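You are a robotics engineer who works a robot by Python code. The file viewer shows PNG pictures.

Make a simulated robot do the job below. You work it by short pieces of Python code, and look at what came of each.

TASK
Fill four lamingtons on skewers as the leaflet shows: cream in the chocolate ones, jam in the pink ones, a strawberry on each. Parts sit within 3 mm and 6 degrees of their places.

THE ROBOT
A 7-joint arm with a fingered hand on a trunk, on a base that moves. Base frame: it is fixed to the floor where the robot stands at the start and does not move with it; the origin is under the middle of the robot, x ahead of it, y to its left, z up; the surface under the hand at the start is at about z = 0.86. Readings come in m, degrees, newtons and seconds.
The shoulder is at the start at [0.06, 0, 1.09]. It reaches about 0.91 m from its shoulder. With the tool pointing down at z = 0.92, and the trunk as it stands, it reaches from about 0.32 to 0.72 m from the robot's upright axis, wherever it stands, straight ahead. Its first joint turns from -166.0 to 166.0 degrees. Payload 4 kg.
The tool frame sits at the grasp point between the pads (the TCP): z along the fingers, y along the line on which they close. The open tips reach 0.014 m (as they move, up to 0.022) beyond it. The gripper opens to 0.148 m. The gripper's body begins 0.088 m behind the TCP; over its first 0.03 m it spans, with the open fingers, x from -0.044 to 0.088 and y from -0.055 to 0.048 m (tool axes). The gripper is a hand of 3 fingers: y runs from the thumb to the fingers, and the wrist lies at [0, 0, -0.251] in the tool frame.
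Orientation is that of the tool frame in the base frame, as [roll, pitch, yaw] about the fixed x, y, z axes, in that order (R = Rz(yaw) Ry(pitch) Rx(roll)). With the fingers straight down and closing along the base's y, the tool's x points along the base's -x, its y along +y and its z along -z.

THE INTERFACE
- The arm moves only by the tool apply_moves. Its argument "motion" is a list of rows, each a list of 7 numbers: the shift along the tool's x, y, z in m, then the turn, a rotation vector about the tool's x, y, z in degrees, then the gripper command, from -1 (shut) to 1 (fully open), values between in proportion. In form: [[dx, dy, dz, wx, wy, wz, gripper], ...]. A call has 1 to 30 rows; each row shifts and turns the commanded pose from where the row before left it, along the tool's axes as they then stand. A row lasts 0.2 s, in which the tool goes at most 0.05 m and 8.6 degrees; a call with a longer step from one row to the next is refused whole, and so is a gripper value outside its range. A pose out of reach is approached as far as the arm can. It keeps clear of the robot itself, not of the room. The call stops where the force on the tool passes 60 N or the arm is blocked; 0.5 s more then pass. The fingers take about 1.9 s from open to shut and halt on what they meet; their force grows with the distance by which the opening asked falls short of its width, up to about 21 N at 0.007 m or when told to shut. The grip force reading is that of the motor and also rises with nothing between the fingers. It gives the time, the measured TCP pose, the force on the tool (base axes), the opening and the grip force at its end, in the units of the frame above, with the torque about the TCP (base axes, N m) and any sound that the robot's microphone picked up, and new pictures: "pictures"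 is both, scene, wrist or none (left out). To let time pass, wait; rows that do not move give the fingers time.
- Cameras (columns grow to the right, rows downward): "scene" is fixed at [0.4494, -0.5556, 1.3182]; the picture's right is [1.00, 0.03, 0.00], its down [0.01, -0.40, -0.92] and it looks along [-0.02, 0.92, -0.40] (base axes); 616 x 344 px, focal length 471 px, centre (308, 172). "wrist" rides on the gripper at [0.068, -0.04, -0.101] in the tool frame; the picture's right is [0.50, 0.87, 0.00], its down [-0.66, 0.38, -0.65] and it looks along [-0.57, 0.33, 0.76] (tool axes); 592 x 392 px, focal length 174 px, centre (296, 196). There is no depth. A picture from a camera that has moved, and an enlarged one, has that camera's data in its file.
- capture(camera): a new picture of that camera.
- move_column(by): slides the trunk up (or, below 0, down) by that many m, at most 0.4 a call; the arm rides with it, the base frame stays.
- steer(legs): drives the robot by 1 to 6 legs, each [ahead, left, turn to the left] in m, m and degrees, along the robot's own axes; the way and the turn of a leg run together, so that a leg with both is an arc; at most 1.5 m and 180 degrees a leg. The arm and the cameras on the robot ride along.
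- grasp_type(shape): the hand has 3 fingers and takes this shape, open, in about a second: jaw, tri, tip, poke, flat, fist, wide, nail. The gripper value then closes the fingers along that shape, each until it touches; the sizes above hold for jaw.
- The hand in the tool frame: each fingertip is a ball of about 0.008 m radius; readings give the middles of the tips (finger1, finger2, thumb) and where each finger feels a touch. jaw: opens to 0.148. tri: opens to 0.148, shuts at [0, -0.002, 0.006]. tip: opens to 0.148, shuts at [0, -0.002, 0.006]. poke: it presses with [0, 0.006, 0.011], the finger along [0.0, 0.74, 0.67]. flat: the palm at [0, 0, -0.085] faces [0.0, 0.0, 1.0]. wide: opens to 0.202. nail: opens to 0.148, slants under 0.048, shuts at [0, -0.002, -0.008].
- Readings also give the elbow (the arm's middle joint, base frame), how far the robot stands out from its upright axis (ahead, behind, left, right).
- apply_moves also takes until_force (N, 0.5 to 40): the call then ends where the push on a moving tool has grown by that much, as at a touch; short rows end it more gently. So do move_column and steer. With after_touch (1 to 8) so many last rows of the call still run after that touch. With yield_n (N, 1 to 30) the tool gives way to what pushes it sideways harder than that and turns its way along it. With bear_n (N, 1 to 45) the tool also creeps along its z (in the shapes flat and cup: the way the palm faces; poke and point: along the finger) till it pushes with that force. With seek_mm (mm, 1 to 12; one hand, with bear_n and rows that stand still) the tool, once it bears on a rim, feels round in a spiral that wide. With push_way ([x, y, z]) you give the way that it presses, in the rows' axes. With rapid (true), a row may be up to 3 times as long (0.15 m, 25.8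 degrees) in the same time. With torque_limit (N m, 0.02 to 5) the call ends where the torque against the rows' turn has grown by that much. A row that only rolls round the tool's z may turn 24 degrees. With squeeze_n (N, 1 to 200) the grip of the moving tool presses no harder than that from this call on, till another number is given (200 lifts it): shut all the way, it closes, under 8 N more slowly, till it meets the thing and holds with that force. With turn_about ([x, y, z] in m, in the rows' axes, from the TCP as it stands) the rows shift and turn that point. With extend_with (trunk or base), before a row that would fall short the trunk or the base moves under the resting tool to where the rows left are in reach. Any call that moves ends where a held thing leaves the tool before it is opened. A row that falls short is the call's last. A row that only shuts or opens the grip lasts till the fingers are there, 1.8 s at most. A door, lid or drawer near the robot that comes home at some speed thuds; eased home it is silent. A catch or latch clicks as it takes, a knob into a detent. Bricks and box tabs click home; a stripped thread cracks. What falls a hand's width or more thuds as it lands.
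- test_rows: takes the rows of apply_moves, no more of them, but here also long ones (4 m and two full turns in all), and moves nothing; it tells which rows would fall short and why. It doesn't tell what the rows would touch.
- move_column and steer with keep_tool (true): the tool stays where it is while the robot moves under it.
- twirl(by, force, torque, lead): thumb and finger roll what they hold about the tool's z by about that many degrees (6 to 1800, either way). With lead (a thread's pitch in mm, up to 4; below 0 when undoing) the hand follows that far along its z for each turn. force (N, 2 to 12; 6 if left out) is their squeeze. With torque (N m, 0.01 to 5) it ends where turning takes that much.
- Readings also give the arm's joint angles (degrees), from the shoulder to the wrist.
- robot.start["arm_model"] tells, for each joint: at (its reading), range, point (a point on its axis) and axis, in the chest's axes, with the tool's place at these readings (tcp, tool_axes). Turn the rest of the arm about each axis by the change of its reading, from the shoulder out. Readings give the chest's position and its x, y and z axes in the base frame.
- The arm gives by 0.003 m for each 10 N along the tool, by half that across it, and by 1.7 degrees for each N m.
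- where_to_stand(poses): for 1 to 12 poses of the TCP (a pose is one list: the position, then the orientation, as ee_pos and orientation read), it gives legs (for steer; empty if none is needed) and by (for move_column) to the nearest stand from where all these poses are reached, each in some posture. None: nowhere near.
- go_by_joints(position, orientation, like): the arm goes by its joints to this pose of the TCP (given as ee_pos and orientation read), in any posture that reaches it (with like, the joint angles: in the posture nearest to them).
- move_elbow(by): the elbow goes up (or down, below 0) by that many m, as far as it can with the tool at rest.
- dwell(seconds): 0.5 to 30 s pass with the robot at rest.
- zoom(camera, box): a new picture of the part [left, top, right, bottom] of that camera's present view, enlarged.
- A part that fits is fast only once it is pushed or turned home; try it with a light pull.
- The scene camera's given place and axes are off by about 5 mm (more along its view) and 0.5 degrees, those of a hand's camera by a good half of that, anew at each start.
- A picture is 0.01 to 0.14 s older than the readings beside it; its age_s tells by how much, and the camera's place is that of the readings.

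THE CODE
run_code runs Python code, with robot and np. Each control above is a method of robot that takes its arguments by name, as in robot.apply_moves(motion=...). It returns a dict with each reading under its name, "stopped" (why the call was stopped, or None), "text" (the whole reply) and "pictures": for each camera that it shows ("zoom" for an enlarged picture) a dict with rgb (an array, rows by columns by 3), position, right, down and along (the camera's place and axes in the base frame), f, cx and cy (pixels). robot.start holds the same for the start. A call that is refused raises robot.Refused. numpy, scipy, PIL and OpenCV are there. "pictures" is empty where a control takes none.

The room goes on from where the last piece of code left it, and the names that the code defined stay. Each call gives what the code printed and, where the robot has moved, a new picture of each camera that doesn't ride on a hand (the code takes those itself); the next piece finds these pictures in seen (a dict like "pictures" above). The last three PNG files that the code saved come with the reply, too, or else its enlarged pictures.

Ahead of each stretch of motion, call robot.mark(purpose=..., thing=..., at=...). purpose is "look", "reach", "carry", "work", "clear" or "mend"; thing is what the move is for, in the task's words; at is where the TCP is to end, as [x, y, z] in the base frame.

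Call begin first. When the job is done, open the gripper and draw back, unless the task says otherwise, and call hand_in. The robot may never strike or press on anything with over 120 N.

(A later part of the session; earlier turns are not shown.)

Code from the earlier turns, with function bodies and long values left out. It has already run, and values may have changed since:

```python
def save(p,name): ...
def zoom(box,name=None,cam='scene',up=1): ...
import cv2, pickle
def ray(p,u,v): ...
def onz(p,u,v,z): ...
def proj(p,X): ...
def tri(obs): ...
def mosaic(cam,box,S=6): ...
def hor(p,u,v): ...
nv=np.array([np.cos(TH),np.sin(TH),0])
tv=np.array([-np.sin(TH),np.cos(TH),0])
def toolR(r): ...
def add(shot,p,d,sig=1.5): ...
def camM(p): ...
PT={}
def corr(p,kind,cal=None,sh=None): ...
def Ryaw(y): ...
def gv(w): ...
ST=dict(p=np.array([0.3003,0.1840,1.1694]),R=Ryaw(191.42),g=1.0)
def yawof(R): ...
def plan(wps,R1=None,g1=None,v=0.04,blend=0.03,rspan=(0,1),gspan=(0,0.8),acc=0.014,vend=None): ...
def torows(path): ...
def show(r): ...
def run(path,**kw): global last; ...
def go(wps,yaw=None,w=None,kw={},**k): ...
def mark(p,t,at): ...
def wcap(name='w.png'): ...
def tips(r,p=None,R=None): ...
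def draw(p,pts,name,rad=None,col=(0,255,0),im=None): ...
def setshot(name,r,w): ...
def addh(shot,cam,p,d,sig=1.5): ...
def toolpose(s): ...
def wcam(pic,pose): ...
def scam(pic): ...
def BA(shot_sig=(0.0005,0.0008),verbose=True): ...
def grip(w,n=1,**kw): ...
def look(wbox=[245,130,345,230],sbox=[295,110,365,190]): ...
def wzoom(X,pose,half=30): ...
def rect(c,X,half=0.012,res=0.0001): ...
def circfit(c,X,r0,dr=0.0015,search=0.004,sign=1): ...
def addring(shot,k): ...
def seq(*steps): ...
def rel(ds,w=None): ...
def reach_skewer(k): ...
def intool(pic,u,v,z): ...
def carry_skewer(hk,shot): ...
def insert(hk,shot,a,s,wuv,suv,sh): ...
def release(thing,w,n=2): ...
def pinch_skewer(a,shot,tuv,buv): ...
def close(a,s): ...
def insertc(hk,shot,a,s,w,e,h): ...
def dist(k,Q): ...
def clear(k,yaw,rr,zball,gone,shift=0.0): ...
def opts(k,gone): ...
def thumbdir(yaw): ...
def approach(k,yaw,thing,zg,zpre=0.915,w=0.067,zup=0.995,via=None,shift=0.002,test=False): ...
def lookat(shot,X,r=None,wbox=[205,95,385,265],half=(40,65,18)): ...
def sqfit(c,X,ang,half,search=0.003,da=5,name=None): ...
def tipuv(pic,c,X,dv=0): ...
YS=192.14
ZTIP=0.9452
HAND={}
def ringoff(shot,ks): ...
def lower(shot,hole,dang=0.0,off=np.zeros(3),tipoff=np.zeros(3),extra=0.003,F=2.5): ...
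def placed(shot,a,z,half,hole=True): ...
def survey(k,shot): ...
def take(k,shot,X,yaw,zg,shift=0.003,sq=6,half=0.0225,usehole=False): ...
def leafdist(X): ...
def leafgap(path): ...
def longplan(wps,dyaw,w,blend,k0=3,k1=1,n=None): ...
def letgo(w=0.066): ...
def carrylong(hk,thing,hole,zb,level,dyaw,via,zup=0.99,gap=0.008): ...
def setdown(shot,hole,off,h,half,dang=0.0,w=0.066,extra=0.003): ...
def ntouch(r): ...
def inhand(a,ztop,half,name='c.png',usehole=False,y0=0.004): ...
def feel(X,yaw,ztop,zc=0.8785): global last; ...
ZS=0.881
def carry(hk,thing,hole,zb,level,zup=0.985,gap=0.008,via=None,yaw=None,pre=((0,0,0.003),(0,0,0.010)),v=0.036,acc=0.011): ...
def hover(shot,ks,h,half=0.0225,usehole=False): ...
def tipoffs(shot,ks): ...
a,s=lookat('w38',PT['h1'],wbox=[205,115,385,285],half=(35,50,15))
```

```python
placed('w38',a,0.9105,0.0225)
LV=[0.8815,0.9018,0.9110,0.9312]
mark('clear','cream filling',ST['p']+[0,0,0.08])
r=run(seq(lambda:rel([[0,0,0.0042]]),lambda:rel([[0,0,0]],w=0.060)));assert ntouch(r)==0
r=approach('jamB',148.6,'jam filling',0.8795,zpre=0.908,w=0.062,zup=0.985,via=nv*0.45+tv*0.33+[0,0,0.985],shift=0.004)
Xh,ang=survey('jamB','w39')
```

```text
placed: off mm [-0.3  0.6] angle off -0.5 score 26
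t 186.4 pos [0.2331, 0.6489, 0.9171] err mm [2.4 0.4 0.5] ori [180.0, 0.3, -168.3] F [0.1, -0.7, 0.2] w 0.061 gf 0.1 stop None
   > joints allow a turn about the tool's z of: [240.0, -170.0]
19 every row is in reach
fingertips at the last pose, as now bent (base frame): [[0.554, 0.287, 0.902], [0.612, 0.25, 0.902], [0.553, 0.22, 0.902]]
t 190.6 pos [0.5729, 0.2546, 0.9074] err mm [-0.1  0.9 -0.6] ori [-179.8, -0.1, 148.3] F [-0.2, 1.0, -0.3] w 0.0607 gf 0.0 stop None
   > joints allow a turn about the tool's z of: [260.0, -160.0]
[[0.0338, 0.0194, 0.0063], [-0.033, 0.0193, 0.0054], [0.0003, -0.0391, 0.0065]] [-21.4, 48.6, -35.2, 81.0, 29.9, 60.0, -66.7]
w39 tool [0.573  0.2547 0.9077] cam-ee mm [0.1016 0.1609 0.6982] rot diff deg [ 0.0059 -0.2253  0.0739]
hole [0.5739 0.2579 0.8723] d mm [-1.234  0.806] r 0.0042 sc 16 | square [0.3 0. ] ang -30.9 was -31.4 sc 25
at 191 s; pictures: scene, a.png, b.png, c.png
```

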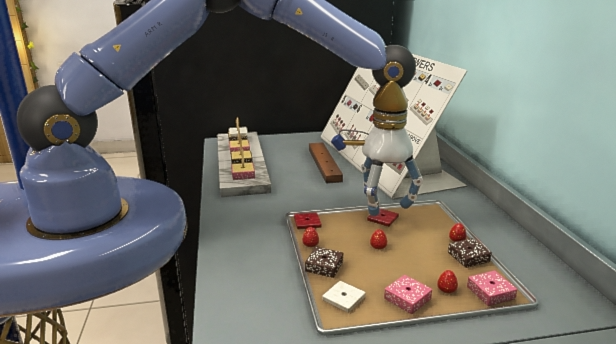

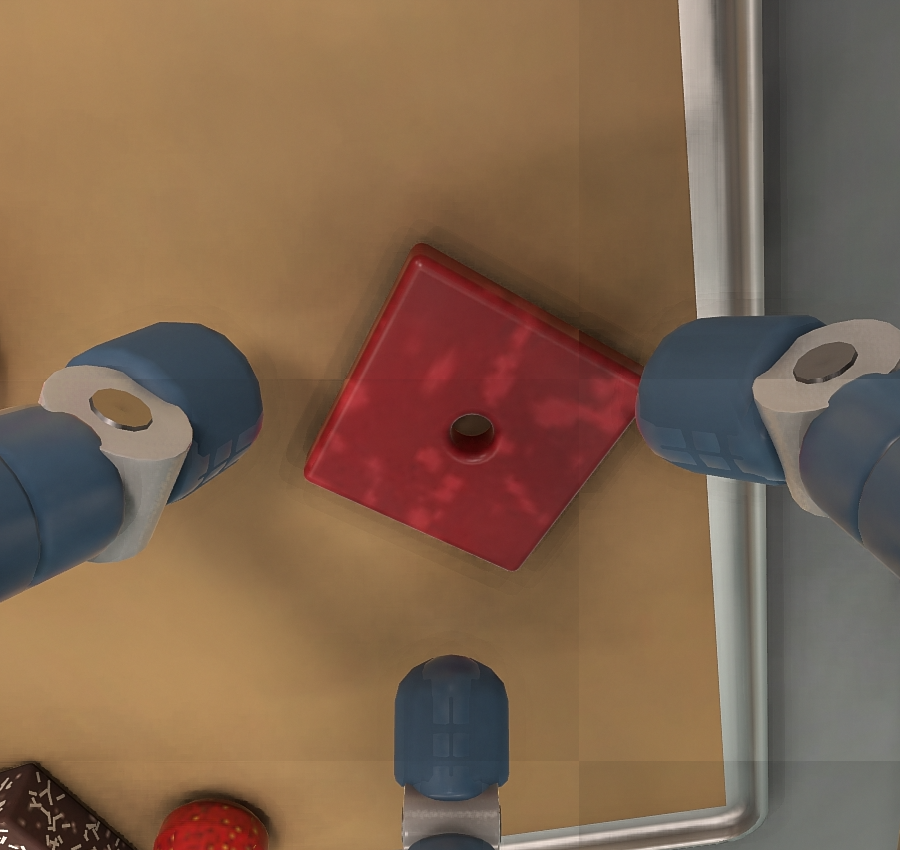

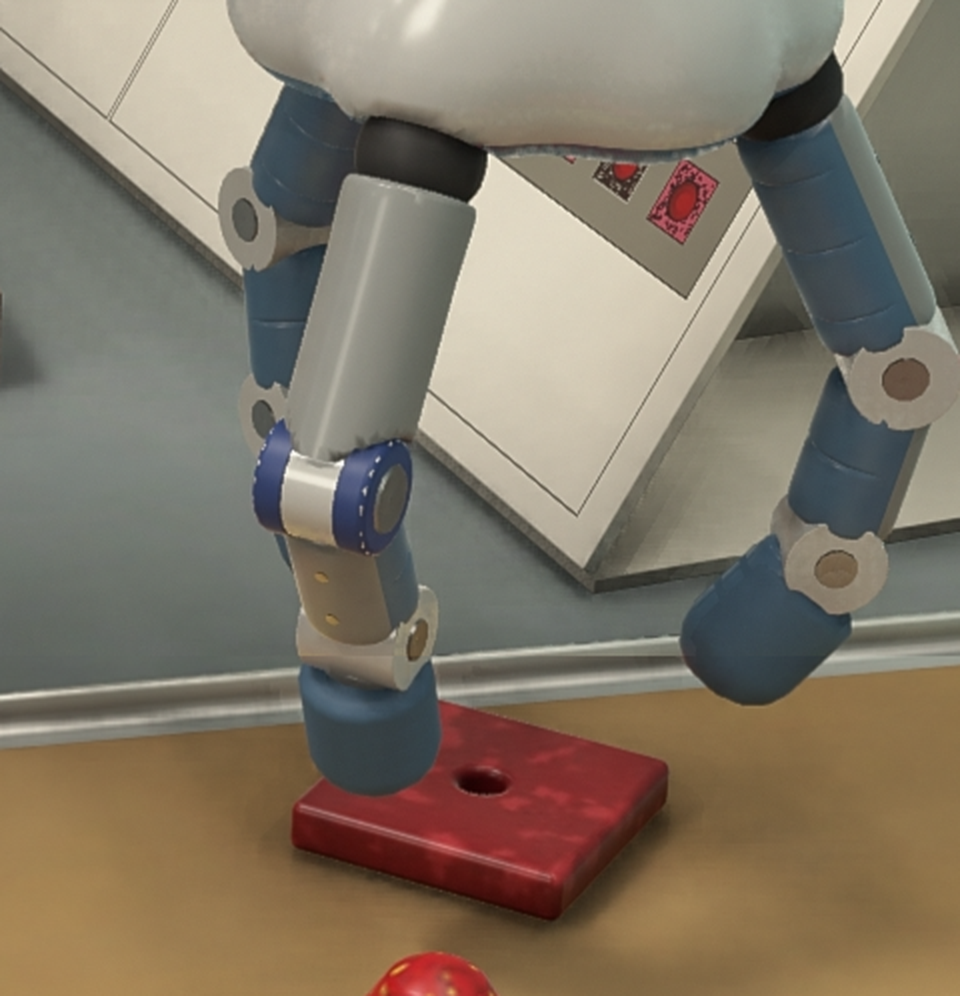

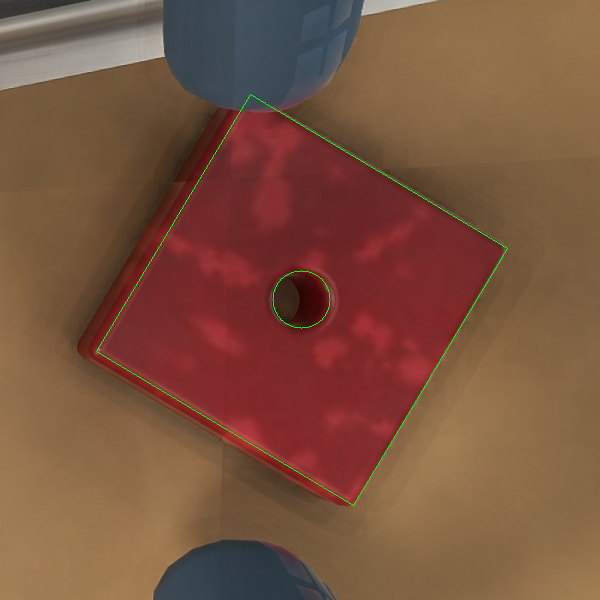

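```python
import inspect
CH=[2]
def circfit(c,X,r0,dr=0.0015,search=0.004,sign=1):
    im,g=rect(c,X,half=r0+dr+search+0.002);G=cv2.GaussianBlur(im.astype(np.float32)[...,CH[0]],(0,0),1.2);res=g[1]-g[0]
    th=np.linspace(0,2*np.pi,72,endpoint=False)
    def samp(x,y): return cv2.remap(G,((x-g[0])/res).astype(np.float32),((-y-g[0])/res).astype(np.float32),cv2.INTER_LINEAR)
    best=(-1e9,);xs=np.arange(-search,search,0.0002);XX,YY=[q.ravel()[:,None] for q in np.meshgrid(xs,xs)]
    for rr in np.arange(r0-dr,r0+dr+1e-6,0.00025):
        sc=np.clip(sign*(samp(XX+(rr+3e-4)*np.cos(th),YY+(rr+3e-4)*np.sin(th))-samp(XX+(rr-3e-4)*np.cos(th),YY+(rr-3e-4)*np.sin(th))),-60,60).mean(1);i=sc.argmax()
        if sc[i]>best[0]: best=(sc[i],XX[i,0],YY[i,0],rr)
    sc,x,y,rr=best
    return np.array([X[0]+x,X[1]+y,X[2]]),rr,sc
def takethin(k,shot,X,yaw,thing,shift=0.004):
    ST['p']=toolpose(shot)[0].copy();X=X+thumbdir(yaw)*shift
    r=feel(X,yaw,ST['p'][2]);assert 'a touch in row' in r['text'] and ntouch(r)==0 and r['ee_pos'][2]<0.8825
    r=grip(0.0,n=1,squeeze_n=2);print(r['fingertips'])
    assert ntouch(r)==3 and all(t[2]<0.010 for t in r['touch']) and r['gripper_force']>1
    r=run(rel([[0,0,-0.002],[0,0,-0.004],[0,0,-0.0055],[0,0,-0.0055]]),until_force=14);assert not r['stopped']
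    r=run(rel([[0,0,0.002],[0,0,0.0045],[0,0,0.007],[0,0,0.011]]));print(r['fingertips'])
    assert ntouch(r)==3 and not r['stopped'] and all(t[2]<0.0085 for t in r['touch'])
    a=mosaic('wrist',[240,115,365,235],S=5);setshot(shot+'g',r,a);ST['p']=(ST['p']+toolpose(shot+'g')[0])/2
    return inhand(a,0.006,0.0225,usehole=True,y0=0.006)
CH[0]=0
hole,ang=takethin('jamB','w39',Xh+[0.0005,0,0],149.1,'jam filling')
r=carry('h2','jam filling',hole,0.0149,LV[1],pre=())
hole,ang,off=hover('w40',[('h3',LV[1],0.0227)],0.009,usehole=True)
```

```text
t 193.7 pos [0.5713, 0.2537, 0.8808] err mm [-1.  -0.8  0. ] ori [-179.9, 0.0, 148.8] F [0.3, -0.5, -0.3] w 0.0615 gf 0.0 stop None
   > joints allow a turn about the tool's z of: [260.0, -160.0]
   > a touch in row 11; it went on from row 15
t 195.4 pos [0.5714, 0.2537, 0.8808] err mm [-0.9 -0.8  0. ] ori [-179.9, -0.1, 148.8] F [0.6, 0.9, -0.2] w 0.0423 gf 1.8 stop None
   > mean force: [0.02, -0.12, 0.0]
   > touch: [[0.024, 0.0175, 0.0076], [-0.0228, 0.016, 0.0067], [-0.0004, -0.0176, 0.0064]]
   > joints allow a turn about the tool's z of: [260.0, -160.0]
[[0.0303, 0.0166, 0.0061], [-0.0294, 0.0158, 0.0062], [0.0002, -0.0232, 0.006]]
t 196.4 pos [0.5718, 0.2538, 0.8792] err mm [-0.5 -0.7  3.9] ori [179.9, 0.1, 148.9] F [-1.9, 0.0, 9.8] w 0.0436 gf 1.8 stop None
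   > touch: [[0.0258, 0.0169, 0.009], [-0.0261, 0.0169, 0.011], [-0.0002, -0.0209, 0.0098]]
   > joints allow a turn about the tool's z of: [260.0, -160.0]
t 197.5 pos [0.572, 0.2521, 0.8861] err mm [-0.3 -2.4 -0.2] ori [180.0, 0.0, 148.9] F [-1.0, -0.1, 0.1] w 0.043 gf 2.3 stop None
   > touch: [[0.024, 0.0172, 0.007], [-0.0233, 0.0166, 0.0069], [0.0004, -0.0166, 0.0057]]
   > joints allow a turn about the tool's z of: [260.0, -160.0]
[[0.0295, 0.0169, 0.0047], [-0.0301, 0.0165, 0.006], [-0.0006, -0.023, 0.006]]
w39g tool [0.5723 0.2524 0.8865] cam-ee mm [0.6223 0.5925 0.8516] rot diff deg [-0.094  -0.0729  0.0511]
in hand: hole [1.8 5.4] r 0.004 sc 30 square [2.1 5.1] ang 0.5 sc 23
t 201.6 pos [0.2492, 0.5738, 0.9664] err mm [ 1.3  0.  -1.7] ori [-179.9, 0.1, -168.1] F [-0.6, 0.0, -0.4] w 0.043 gf 1.9 stop None
   > touch: [[0.0235, 0.017, 0.0073], [-0.0241, 0.016, 0.0074], [0.0001, -0.016, 0.0071]]
   > joints allow a turn about the tool's z of: [260.0, -180.0]
w40 tool [0.2487 0.5742 0.9666] cam-ee mm [-1.0802  0.8401  0.4197] rot diff deg [ 0.0635 -0.0769  0.086 ]
in hand: hole [2.4 5.4] r 0.0043 sc 23 square [2.1 5.1] ang 0.5 sc 26
  stack h3 off mm [-0.6  0.9] angle 0.5 sc 35
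at 202 s; pictures: scene, a.png, b.png, c.png
```

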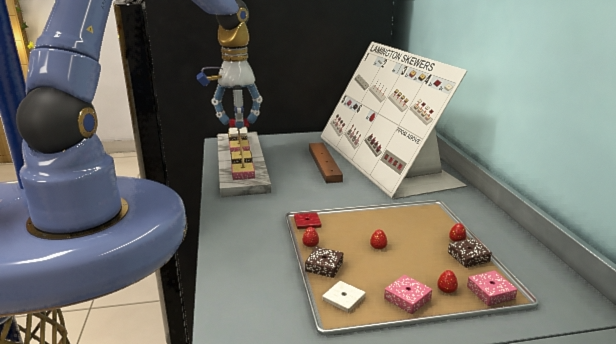

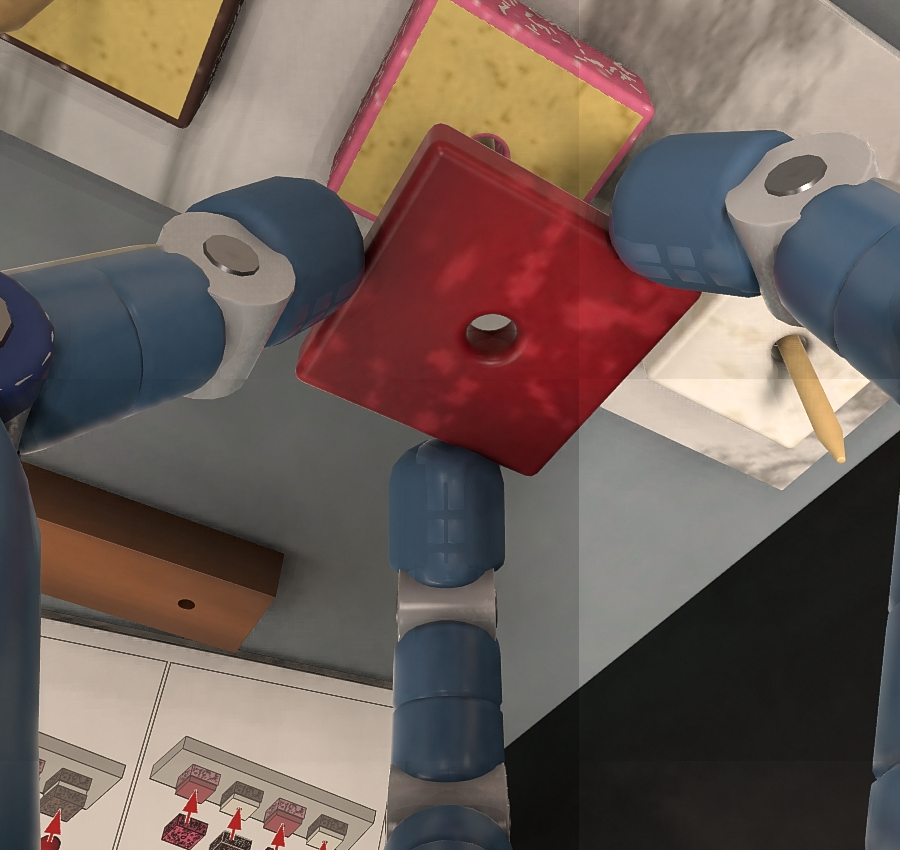

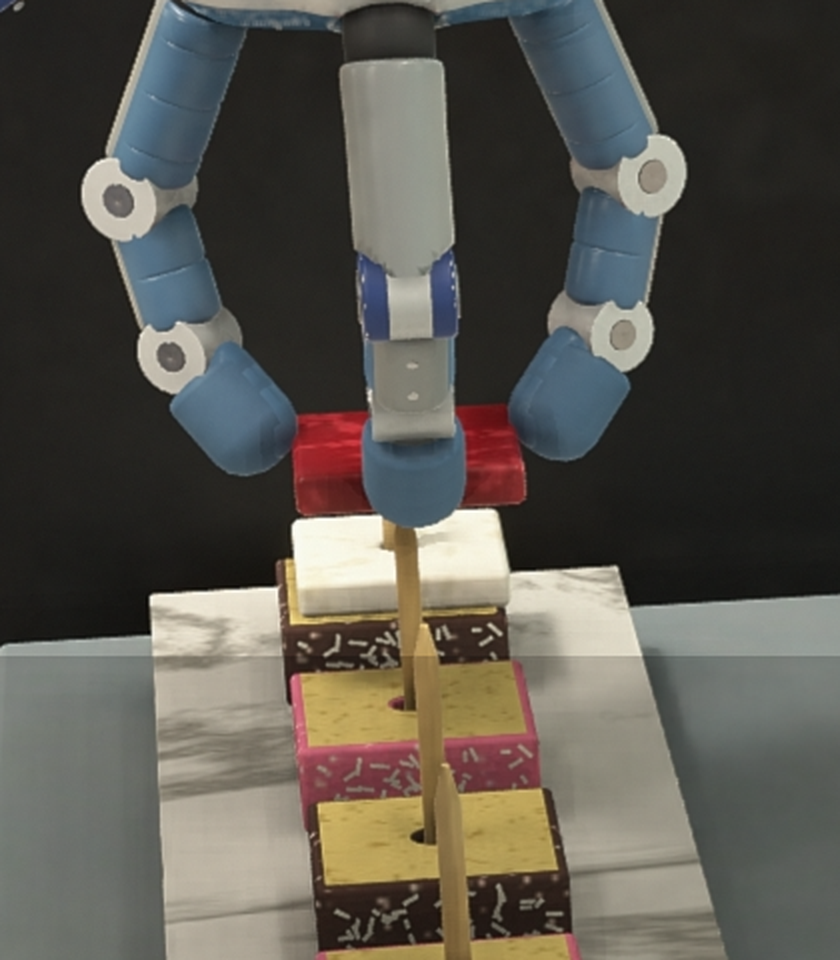

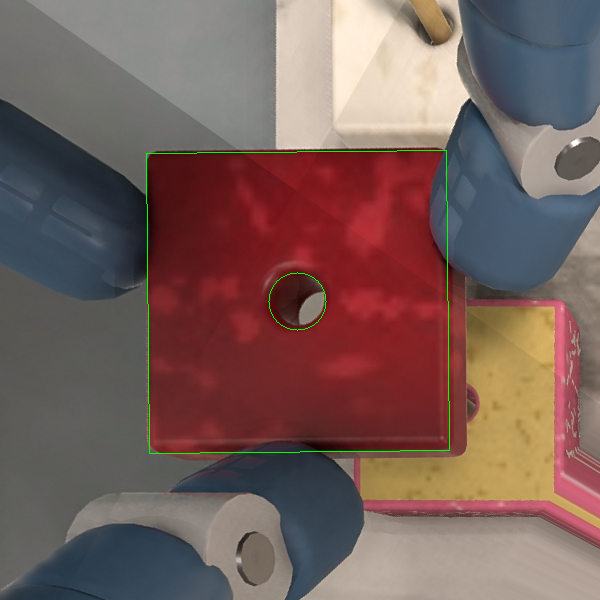

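```python
def setdown(shot,hole,off,h,half,dang=0.0,w=0.066,extra=0.003,F=2.5,tol=0.0025):
    r=lower(shot,hole,dang=dang,off=off,extra=extra,F=F)
    assert r['ee_pos'][2]-(HAND['level']+HAND['zb'])<tol,'not seated'
    a=mosaic('wrist',[240,115,365,235],S=5);setshot(shot+'d',r,a);placed(shot+'d',a,HAND['level']+h,half);save(a,'d.png')
    return letgo(w)
setdown('w40',np.array([0.0016,0.0054]),off,0.009,0.0225,w=0.060,extra=0.002)
g=['cbA','cbB','pbA','pbB','crB','jamB'];opts('crA',g);opts('jamA',g)
```

```text
shift mm [-0.6281 -0.2294] final z 0.9167000000000001
t 204.9 pos [0.2484, 0.5719, 0.9173] err mm [0. 0. 0.] ori [-179.9, 0.1, -168.1] F [-0.5, -0.2, 1.0] w 0.0423 gf 1.9 stop stopped in row 14: the force on the tool changed by as much as was asked; the commanded pose now lies on the row's line, as far along as the tool got
   > touch: [[0.0241, 0.0174, 0.006], [-0.022, 0.0162, 0.0057], [-0.0003, -0.0158, 0.0064]]
   > joints allow a turn about the tool's z of: [260.0, -180.0]
   > stopped in row 14: the force on the tool changed by as much as was asked; the commanded pose now lies on the row's line, as far along as the tool got
underside above its level, mm: 0.5999999999999339
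w40d tool [0.2486 0.5729 0.917 ] cam-ee mm [ 0.3331  2.0964 -0.6953] rot diff deg [ 0.0397 -0.0689  0.0418]
placed: off mm [0. 0.] angle off -0.5 score 24
t 206.3 pos [0.2484, 0.572, 0.9171] err mm [ 0.   0.1 -0.2] ori [-179.9, 0.1, -168.1] F [-0.4, -0.3, 0.1] w 0.0606 gf 0.0 stop None
   > mean force: [0.01, -0.01, 0.13]
   > joints allow a turn about the tool's z of: [260.0, -180.0]
   crA yaw 54.1 gap 14.9 (ptA) ball centre to paper edge 13.2
   crA yaw 144.1 gap -2.2 (ctA) ball centre to paper edge 10.4
   crA yaw 234.1 gap 9.3 (ctA) ball centre to paper edge 3.8
   crA yaw 324.1 gap 30.8 (ctA) ball centre to paper edge 4.9
   jamA yaw 9.8 gap 39.0 (s1) ball centre to paper edge -11.4
   jamA yaw 99.8 gap 17.5 (s1) ball centre to paper edge -13.1
   jamA yaw 189.8 gap -2.3 (s1) ball centre to paper edge -5.2
   jamA yaw 279.8 gap 10.3 (s1) ball centre to paper edge -4.7
at 206 s; pictures: scene, d.png
```

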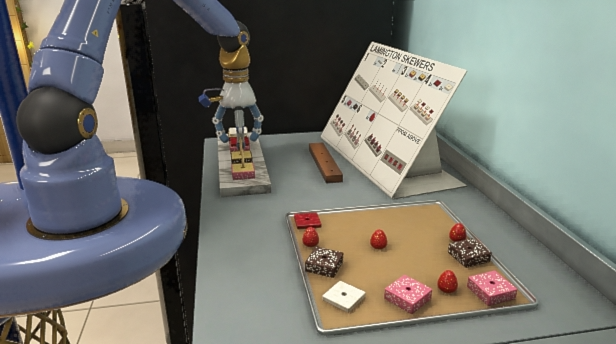

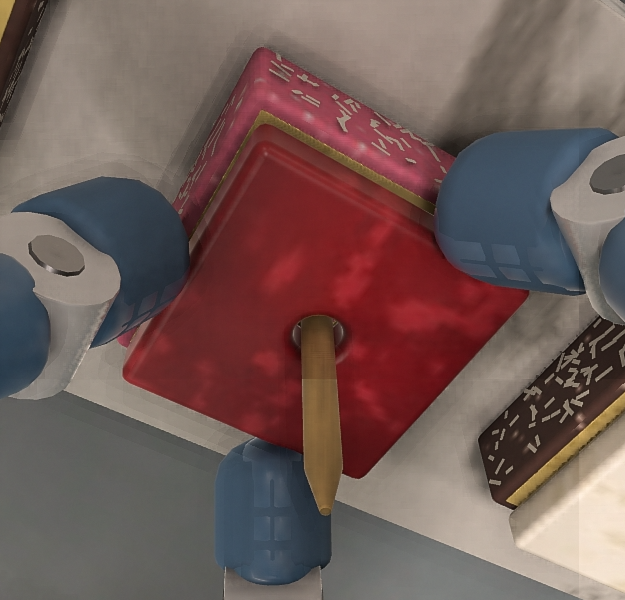

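```python
print(clear('crA',234.1,0.0387,0.009,g,0.005))
CH[0]=2
r=approach('crA',234.1,'cream filling',0.8795,zpre=0.908,w=0.062,zup=0.985,via=nv*0.42+tv*0.28+[0,0,0.985],shift=0.005)
Xh,ang=survey('crA','w41')
```

```text
((np.float64(0.012313718185125914), 'ctA'), np.float64(0.007051618420281736))
21 every row is in reach
fingertips at the last pose, as now bent (base frame): [[0.454, -0.005, 0.902], [0.495, 0.05, 0.902], [0.521, -0.011, 0.902]]
t 211.0 pos [0.4914, 0.0122, 0.9071] err mm [-0.2  1.6 -0.9] ori [-179.8, 0.0, -125.9] F [0.3, 0.0, 0.0] w 0.0611 gf 0.1 stop None
   > joints allow a turn about the tool's z of: [360.0, -60.0]
[[0.0342, 0.0187, 0.0055], [-0.033, 0.0193, 0.0067], [-0.0001, -0.0398, 0.0055]] [20.3, 33.2, -10.6, 100.9, 8.0, 46.5, -167.3]
w41 tool [0.4904 0.0129 0.907 ] cam-ee mm [-1.9319  1.342  -0.1813] rot diff deg [ 0.2414  0.1284 -0.1834]
hole [0.4878 0.0144 0.8719] d mm [0.2 0.8] r 0.004 sc 42 | square [0.  0.3] ang -36.4 was -35.9 sc 34
at 211 s; pictures: scene, a.png, b.png, c.png
```

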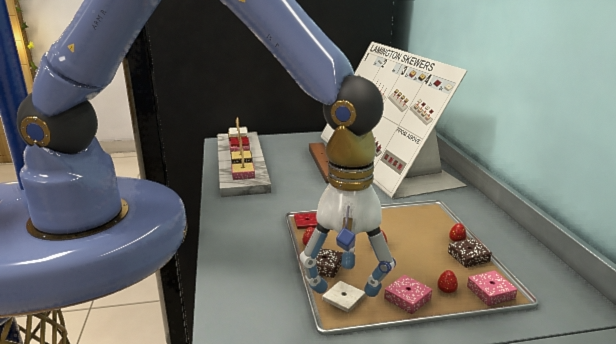

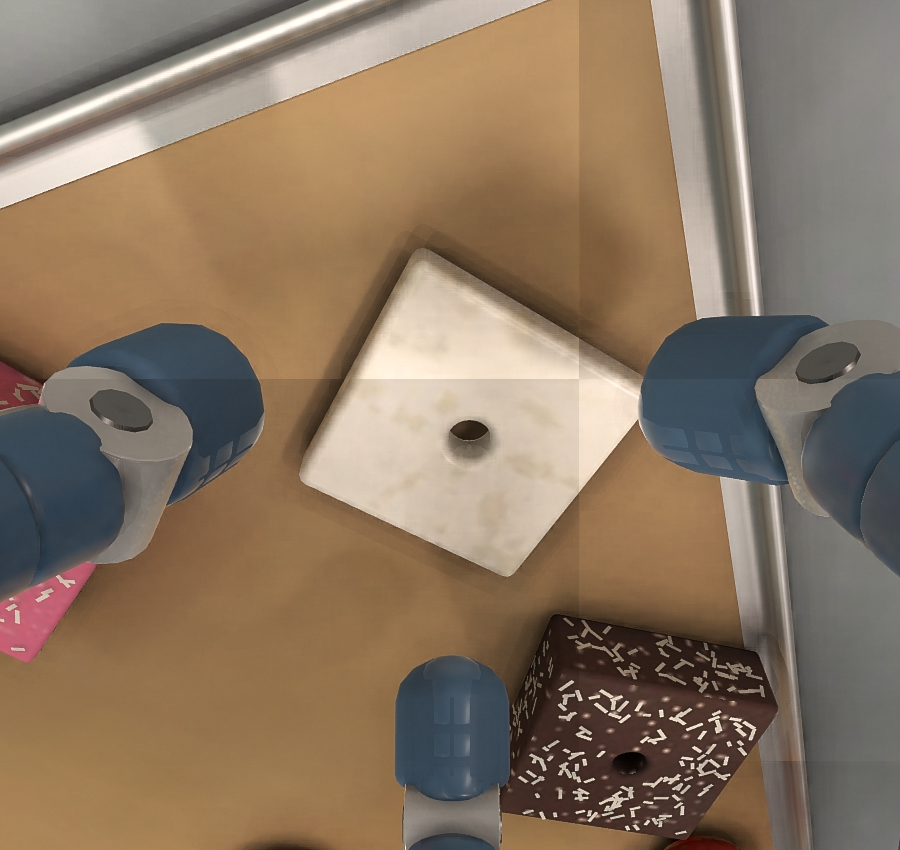

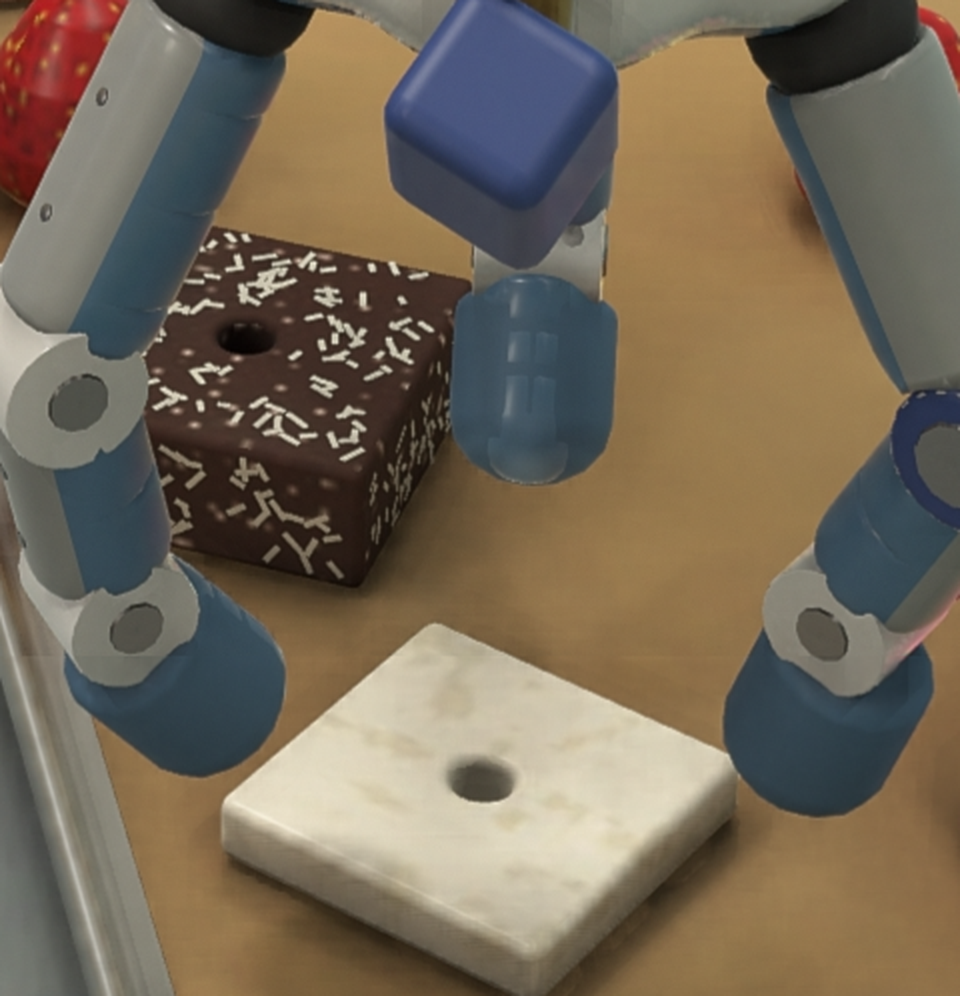

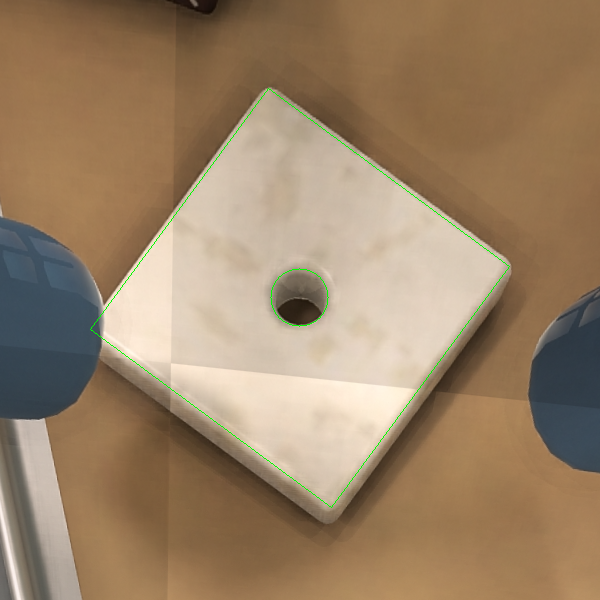

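```python
w41A=mosaic('wrist',[300,60,400,200]);cw=wcam(w41A,'w41')
hole,ang=takethin('crA','w41',Xh+[0,0.0004,0],233.6,'cream filling',shift=0.005)
r=carry('h3','cream filling',hole,0.0149,LV[1],pre=())
hole,ang,off=hover('w42',[('h4',LV[1],0.0227)],0.009,usehole=True)
```

```text
t 214.1 pos [0.4908, 0.0099, 0.8791] err mm [-1.  -1.9  0. ] ori [-179.9, 0.1, -126.6] F [-0.7, -0.1, 0.5] w 0.0616 gf 0.1 stop None
   > joints allow a turn about the tool's z of: [360.0, -60.0]
   > a touch in row 11; it went on from row 15
t 215.8 pos [0.4908, 0.0099, 0.8791] err mm [-1.  -1.9  0. ] ori [-179.9, 0.1, -126.6] F [0.4, -0.5, 0.4] w 0.0429 gf 2.1 stop None
   > mean force: [0.31, -0.2, 0.18]
   > touch: [[0.0237, 0.0169, 0.0078], [-0.0226, 0.0162, 0.007], [0.0002, -0.017, 0.0072]]
   > joints allow a turn about the tool's z of: [360.0, -60.0]
[[0.0307, 0.0171, 0.006], [-0.0285, 0.0165, 0.0057], [-0.0001, -0.0236, 0.0048]]
t 216.8 pos [0.4917, 0.0101, 0.8784] err mm [-0.1 -1.7  4.8] ori [-180.0, 0.0, -126.6] F [-0.3, 0.2, 10.6] w 0.0437 gf 1.8 stop None
   > touch: [[0.0269, 0.0185, 0.0108], [-0.0257, 0.018, 0.0111], [0.0006, -0.0174, 0.0064]]
   > joints allow a turn about the tool's z of: [360.0, -60.0]
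t 218.1 pos [0.491, 0.0097, 0.8861] err mm [-0.8 -2.1  1.5] ori [-179.9, 0.1, -126.6] F [-0.3, 0.3, -0.3] w 0.0432 gf 2.0 stop None
   > touch: [[0.0236, 0.0172, 0.0072], [-0.0228, 0.016, 0.007], [0.0001, -0.0172, 0.007]]
   > joints allow a turn about the tool's z of: [360.0, -60.0]
[[0.0307, 0.0171, 0.006], [-0.0285, 0.0165, 0.0057], [-0.0001, -0.0226, 0.0048]]
w41g tool [0.4915 0.0103 0.8865] cam-ee mm [1.0324 1.2694 0.7943] rot diff deg [0.2128 0.0332 0.022 ]
in hand: hole [2.4 5.4] r 0.0043 sc 29 square [2.7 5.7] ang 0.0 sc 32
t 222.6 pos [0.2657, 0.494, 0.9679] err mm [ 0.5 -1.7 -0.2] ori [-179.9, -0.1, -168.0] F [-0.7, 0.2, 1.3] w 0.0431 gf 1.6 stop None
   > touch: [[0.0238, 0.0166, 0.0073], [-0.0228, 0.0163, 0.0068], [0.0004, -0.0172, 0.0071]]
   > joints allow a turn about the tool's z of: [270.0, -180.0]
w42 tool [0.2652 0.4947 0.9688] cam-ee mm [-0.943   1.4909  1.7927] rot diff deg [ 0.1663 -0.2036 -0.0496]
in hand: hole [2.6 5.2] r 0.004 sc 40 square [2.6 5.5] ang 0.5 sc 27
  stack h4 off mm [-2.7 -0.6] angle 1.0 sc 35
at 223 s; pictures: scene, a.png, b.png, c.png
```

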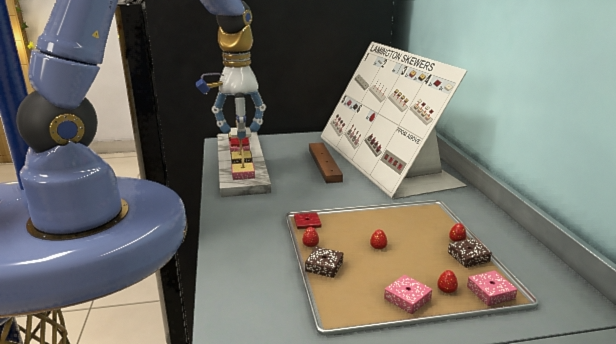

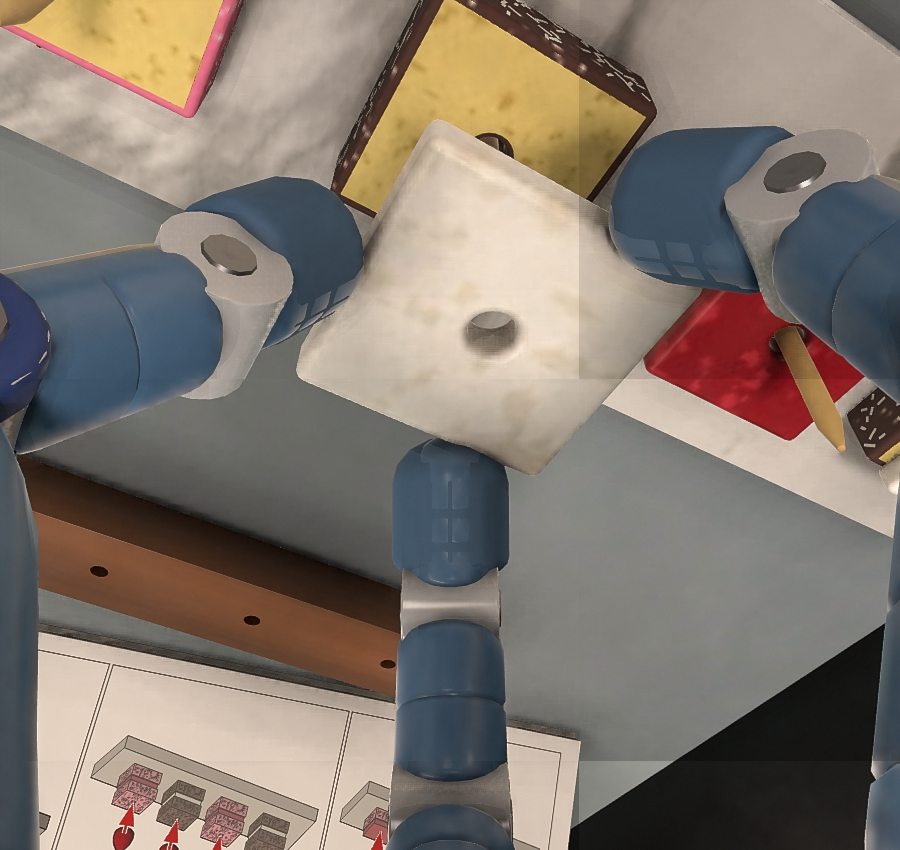

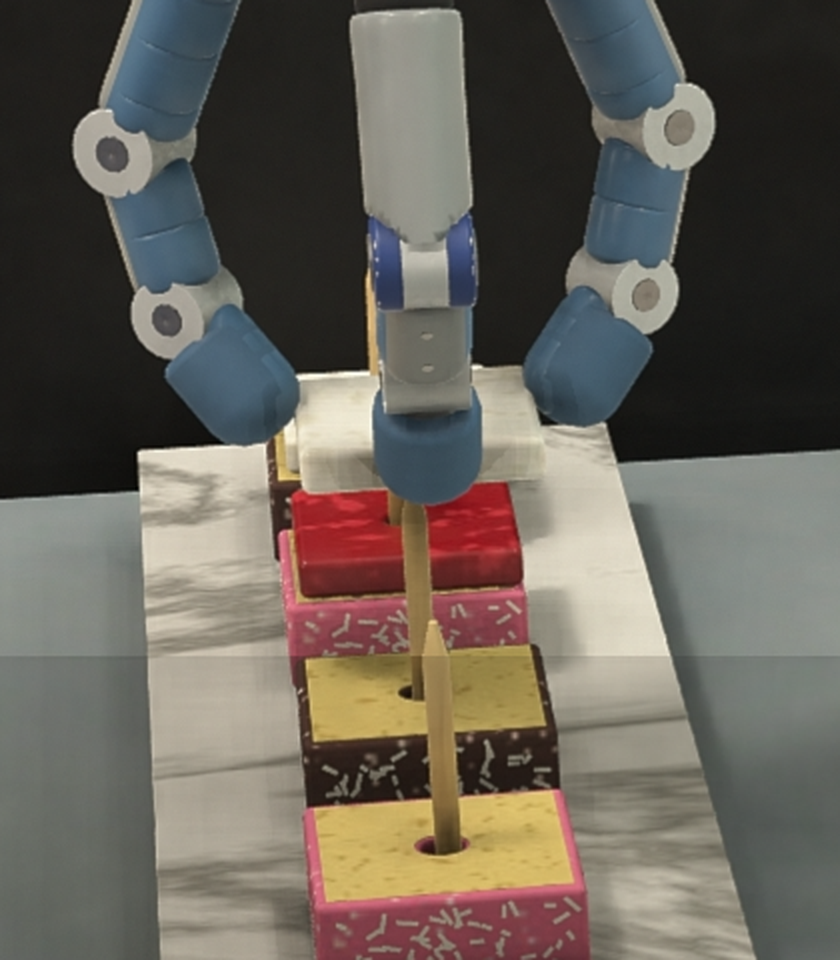

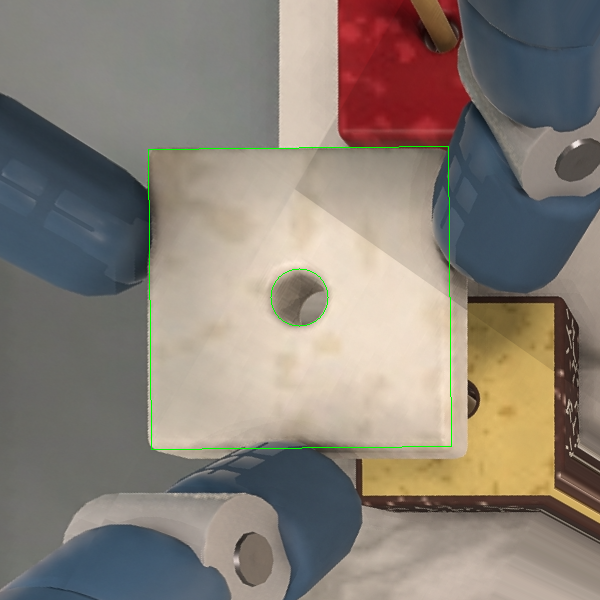

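```python
setdown('w42',np.array([0.0020,0.0056]),np.array([-0.0011,0,0]),0.009,0.0225,w=0.060,extra=0.002)
CH[0]=0
r=approach('jamA',99.8,'jam filling',0.885,zpre=0.908,w=0.062,zup=0.985,via=nv*0.39+tv*0.30+[0,0,0.985],shift=0.002)
Xh,ang=survey('jamA','w43')
```

```text
shift mm [-1.1253  0.9298] final z 0.9167000000000001
t 226.2 pos [0.2645, 0.4968, 0.916] err mm [0. 0. 0.] ori [-179.9, -0.1, -168.0] F [0.6, -0.7, 0.1] w 0.0432 gf 1.9 stop stopped in row 15: the force on the tool changed by as much as was asked; the commanded pose now lies on the row's line, as far along as the tool got
   > touch: [[0.0245, 0.0164, 0.0056], [-0.0227, 0.0157, 0.0051], [0.0, -0.0169, 0.0063]]
   > joints allow a turn about the tool's z of: [270.0, -180.0]
   > stopped in row 15: the force on the tool changed by as much as was asked; the commanded pose now lies on the row's line, as far along as the tool got
underside above its level, mm: -0.7000000000000339
w42d tool [0.2648 0.4975 0.9164] cam-ee mm [0.6893 1.3977 0.8091] rot diff deg [ 0.2445 -0.1652  0.0241]
placed: off mm [-0.6  1.8] angle off -0.5 score 23
t 227.5 pos [0.2645, 0.497, 0.9157] err mm [ 0.   0.2 -0.3] ori [-179.9, -0.1, -168.0] F [0.1, 0.5, -0.4] w 0.0611 gf 0.1 stop None
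   > mean force: [0.03, 0.0, 0.65]
   > joints allow a turn about the tool's z of: [270.0, -180.0]
18 every row is in reach
fingertips at the last pose, as now bent (base frame): [[0.439, 0.274, 0.903], [0.45, 0.208, 0.903], [0.388, 0.231, 0.903]]
t 231.5 pos [0.4262, 0.2371, 0.9094] err mm [ 0.5 -1.   1.4] ori [-180.0, 0.0, 99.8] F [-1.2, -0.5, 0.2] w 0.0621 gf 0.1 stop None
   > joints allow a turn about the tool's z of: [220.0, -230.0]
[[0.0334, 0.0188, 0.0061], [-0.0338, 0.019, 0.0058], [0.0004, -0.0385, 0.0061]] [-5.8, 23.0, -5.4, 118.1, 3.6, 38.9, -0.3]
w43 tool [0.4254 0.2368 0.9088] cam-ee mm [-1.633  -0.6144 -1.1557] rot diff deg [ 0.1467 -0.0499  0.0756]
hole [0.4273 0.2394 0.8723] d mm [-0.4  1. ] r 0.0043 sc 31 | square [-0.6 -0.3] ang 10.8 was 9.8 sc 26
at 232 s; pictures: scene, a.png, b.png, c.png
```

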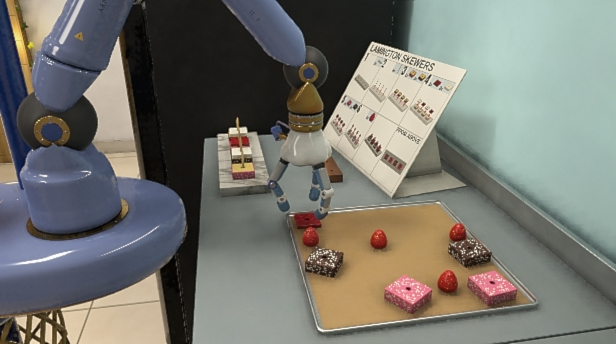

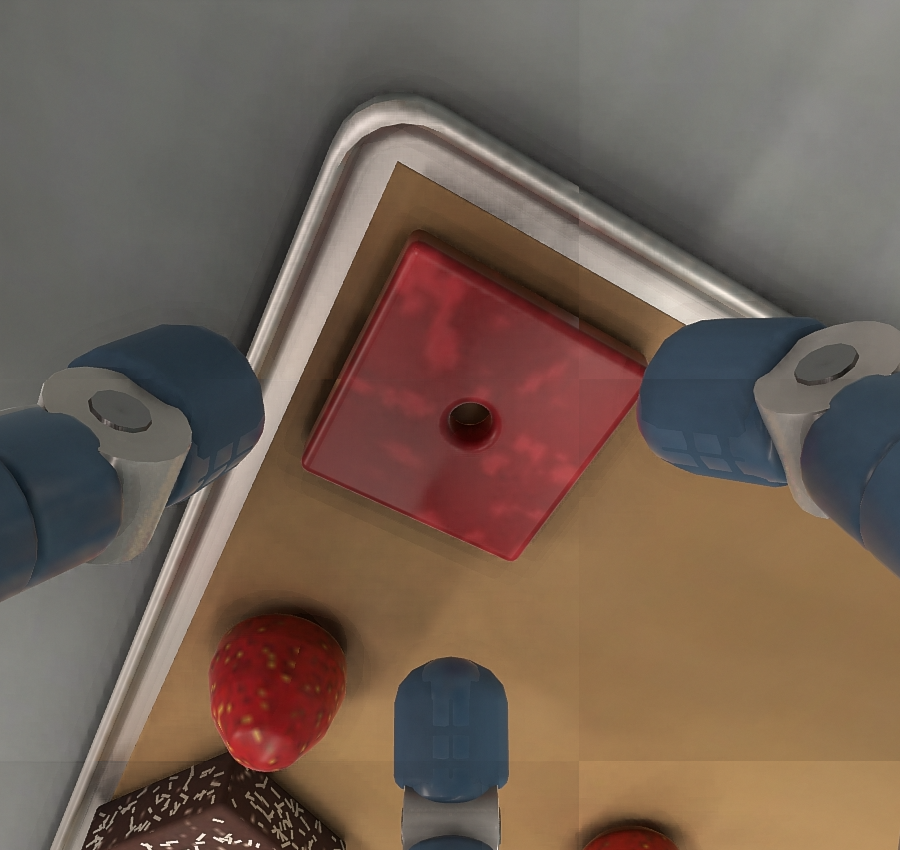

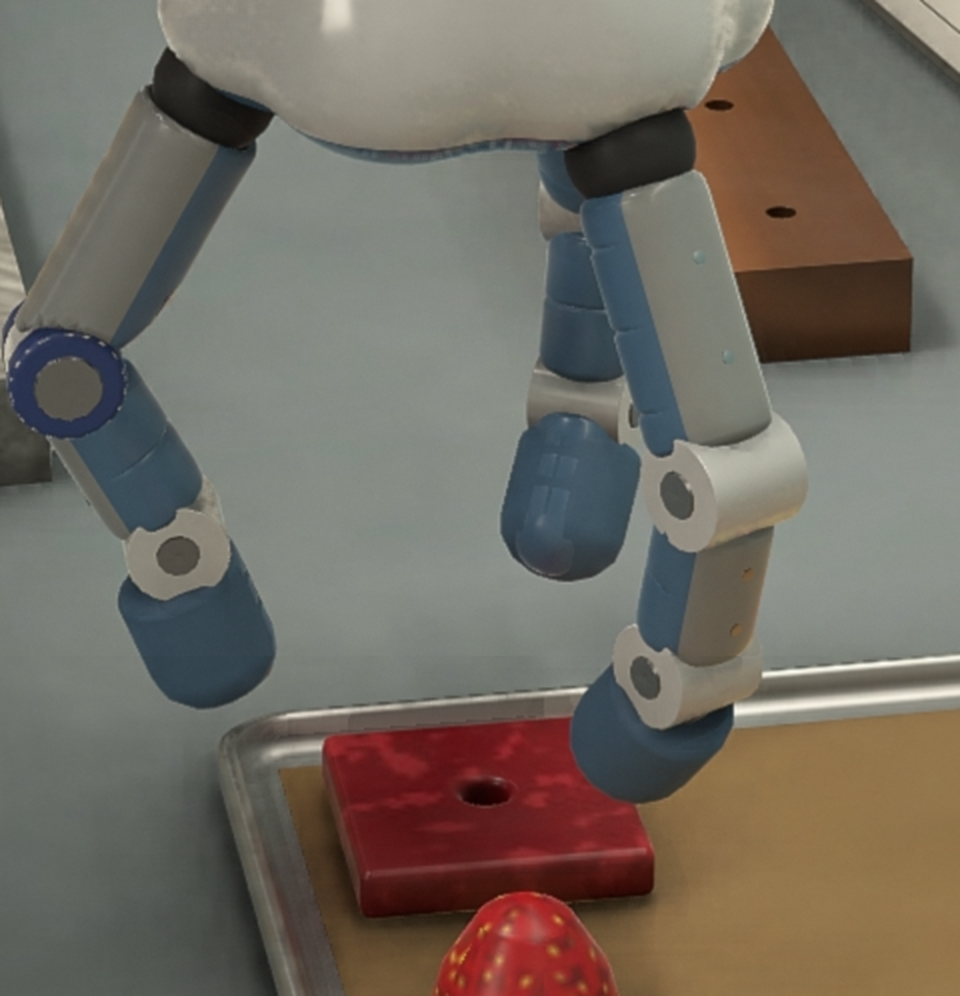

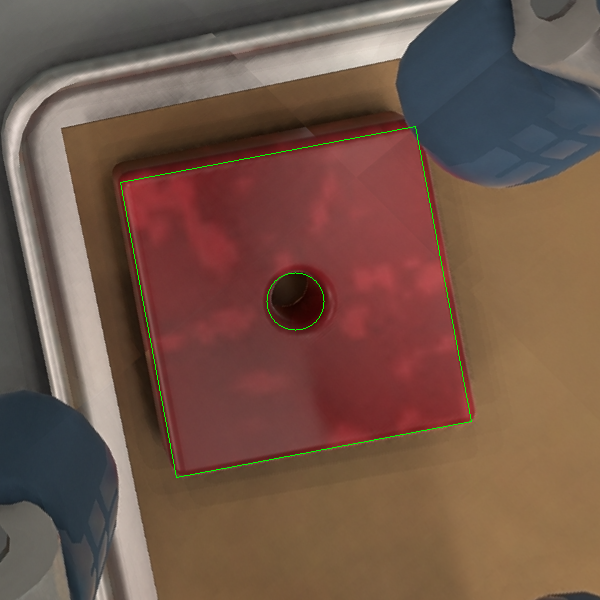

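```python
J=np.array([0.4272,0.2391,0.8723]);yaw=100.8
ST['p']=toolpose('w43')[0].copy();X=J+thumbdir(yaw)*-0.001
r=feel(X,yaw,ST['p'][2],zc=0.883);assert 'a touch in row' in r['text'] and ntouch(r)==0
a,s=lookat('w44',J,wbox=[205,115,385,285],half=(40,45,25))
```

```text
t 234.7 pos [0.4277, 0.2402, 0.8829] err mm [-0.5  0.9  0. ] ori [-180.0, -0.1, 100.8] F [0.1, 0.1, 0.2] w 0.0604 gf 0.0 stop None
   > touch: [[0.037, 0.0163, 0.0144], -, [0.0008, -0.0385, 0.014]]
   > joints allow a turn about the tool's z of: [220.0, -230.0]
   > a touch in row 11; it went on from row 14
Traceback (most recent call last):
  File "code82", line 4, in <module>
    r=feel(X,yaw,ST['p'][2],zc=0.883);assert 'a touch in row' in r['text'] and ntouch(r)==0
                                             ^^^^^^^^^^^^^^^^^^^^^^^^^^^^^^^^^^^^^^^^^^^^^^
AssertionError
at 235 s; pictures: scene
```

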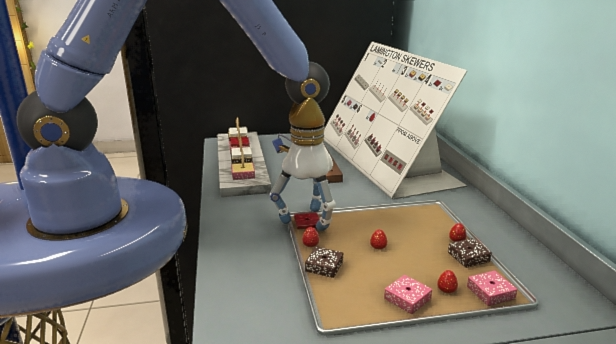

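```python
r=run(rel([[0,0,0.0011],[0,0,0.0011]]));assert ntouch(r)==0
r=grip(0.035,n=1,squeeze_n=1.5);print(r['fingertips'])
a,s=lookat('w44',J,wbox=[205,115,385,285],half=(40,45,25))
```

```text
t 235.2 pos [0.4289, 0.2402, 0.8829] err mm [ 0.7  0.9 -1.1] ori [179.9, -0.1, 100.8] F [-1.1, -0.3, 1.2] w 0.0626 gf 0.1 stop None
   > touch: [[0.0364, 0.0155, 0.0146], -, -]
   > joints allow a turn about the tool's z of: [220.0, -230.0]
Traceback (most recent call last):
  File "code83", line 2, in <module>
    r=run(rel([[0,0,0.0011],[0,0,0.0011]]));assert ntouch(r)==0
                                                   ^^^^^^^^^^^^
AssertionError
at 235 s; pictures: scene
```

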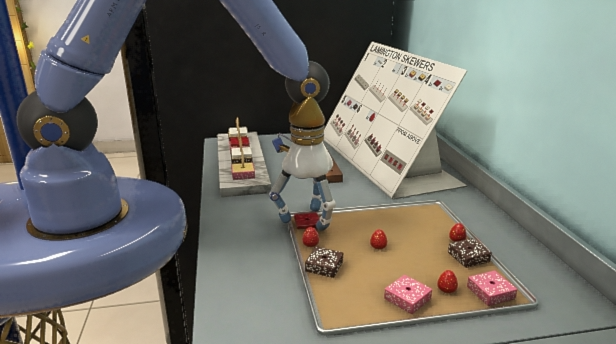

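```python
d=-tv*0.002+[0,0,0.0004]
r=run(rel([d,d]))
if ntouch(r)==0:
    r=grip(0.030,n=1,squeeze_n=1.5);print(r['fingertips'])
a,s=lookat('w44',J,wbox=[205,115,385,285],half=(40,45,25))
```

```text
t 235.8 pos [0.4285, 0.2374, 0.8848] err mm [-0.1  0.1  0.4] ori [179.9, -0.1, 100.8] F [-0.3, 0.8, 0.1] w 0.0612 gf 0.1 stop None
   > joints allow a turn about the tool's z of: [220.0, -230.0]
t 236.7 pos [0.4288, 0.2375, 0.8852] err mm [0.2 0.2 0.8] ori [179.9, -0.1, 100.8] F [0.0, -0.1, 1.4] w 0.0429 gf 1.7 stop None
   > mean force: [0.09, 0.18, 1.34]
   > touch: [[0.024, 0.0173, 0.0132], [-0.0235, 0.0151, 0.013], [-0.0007, -0.0241, 0.0113]]
   > joints allow a turn about the tool's z of: [220.0, -230.0]
[[0.0287, 0.0148, 0.0058], [-0.0256, 0.0141, 0.0058], [-0.0001, -0.0269, 0.0051]]
w44 tool [0.4292 0.2378 0.8854] cam-ee mm [0.7987 0.5671 0.3038] rot diff deg [-0.1351 -0.1849 -0.0772]
at 237 s; pictures: scene, a.png, b.png
```

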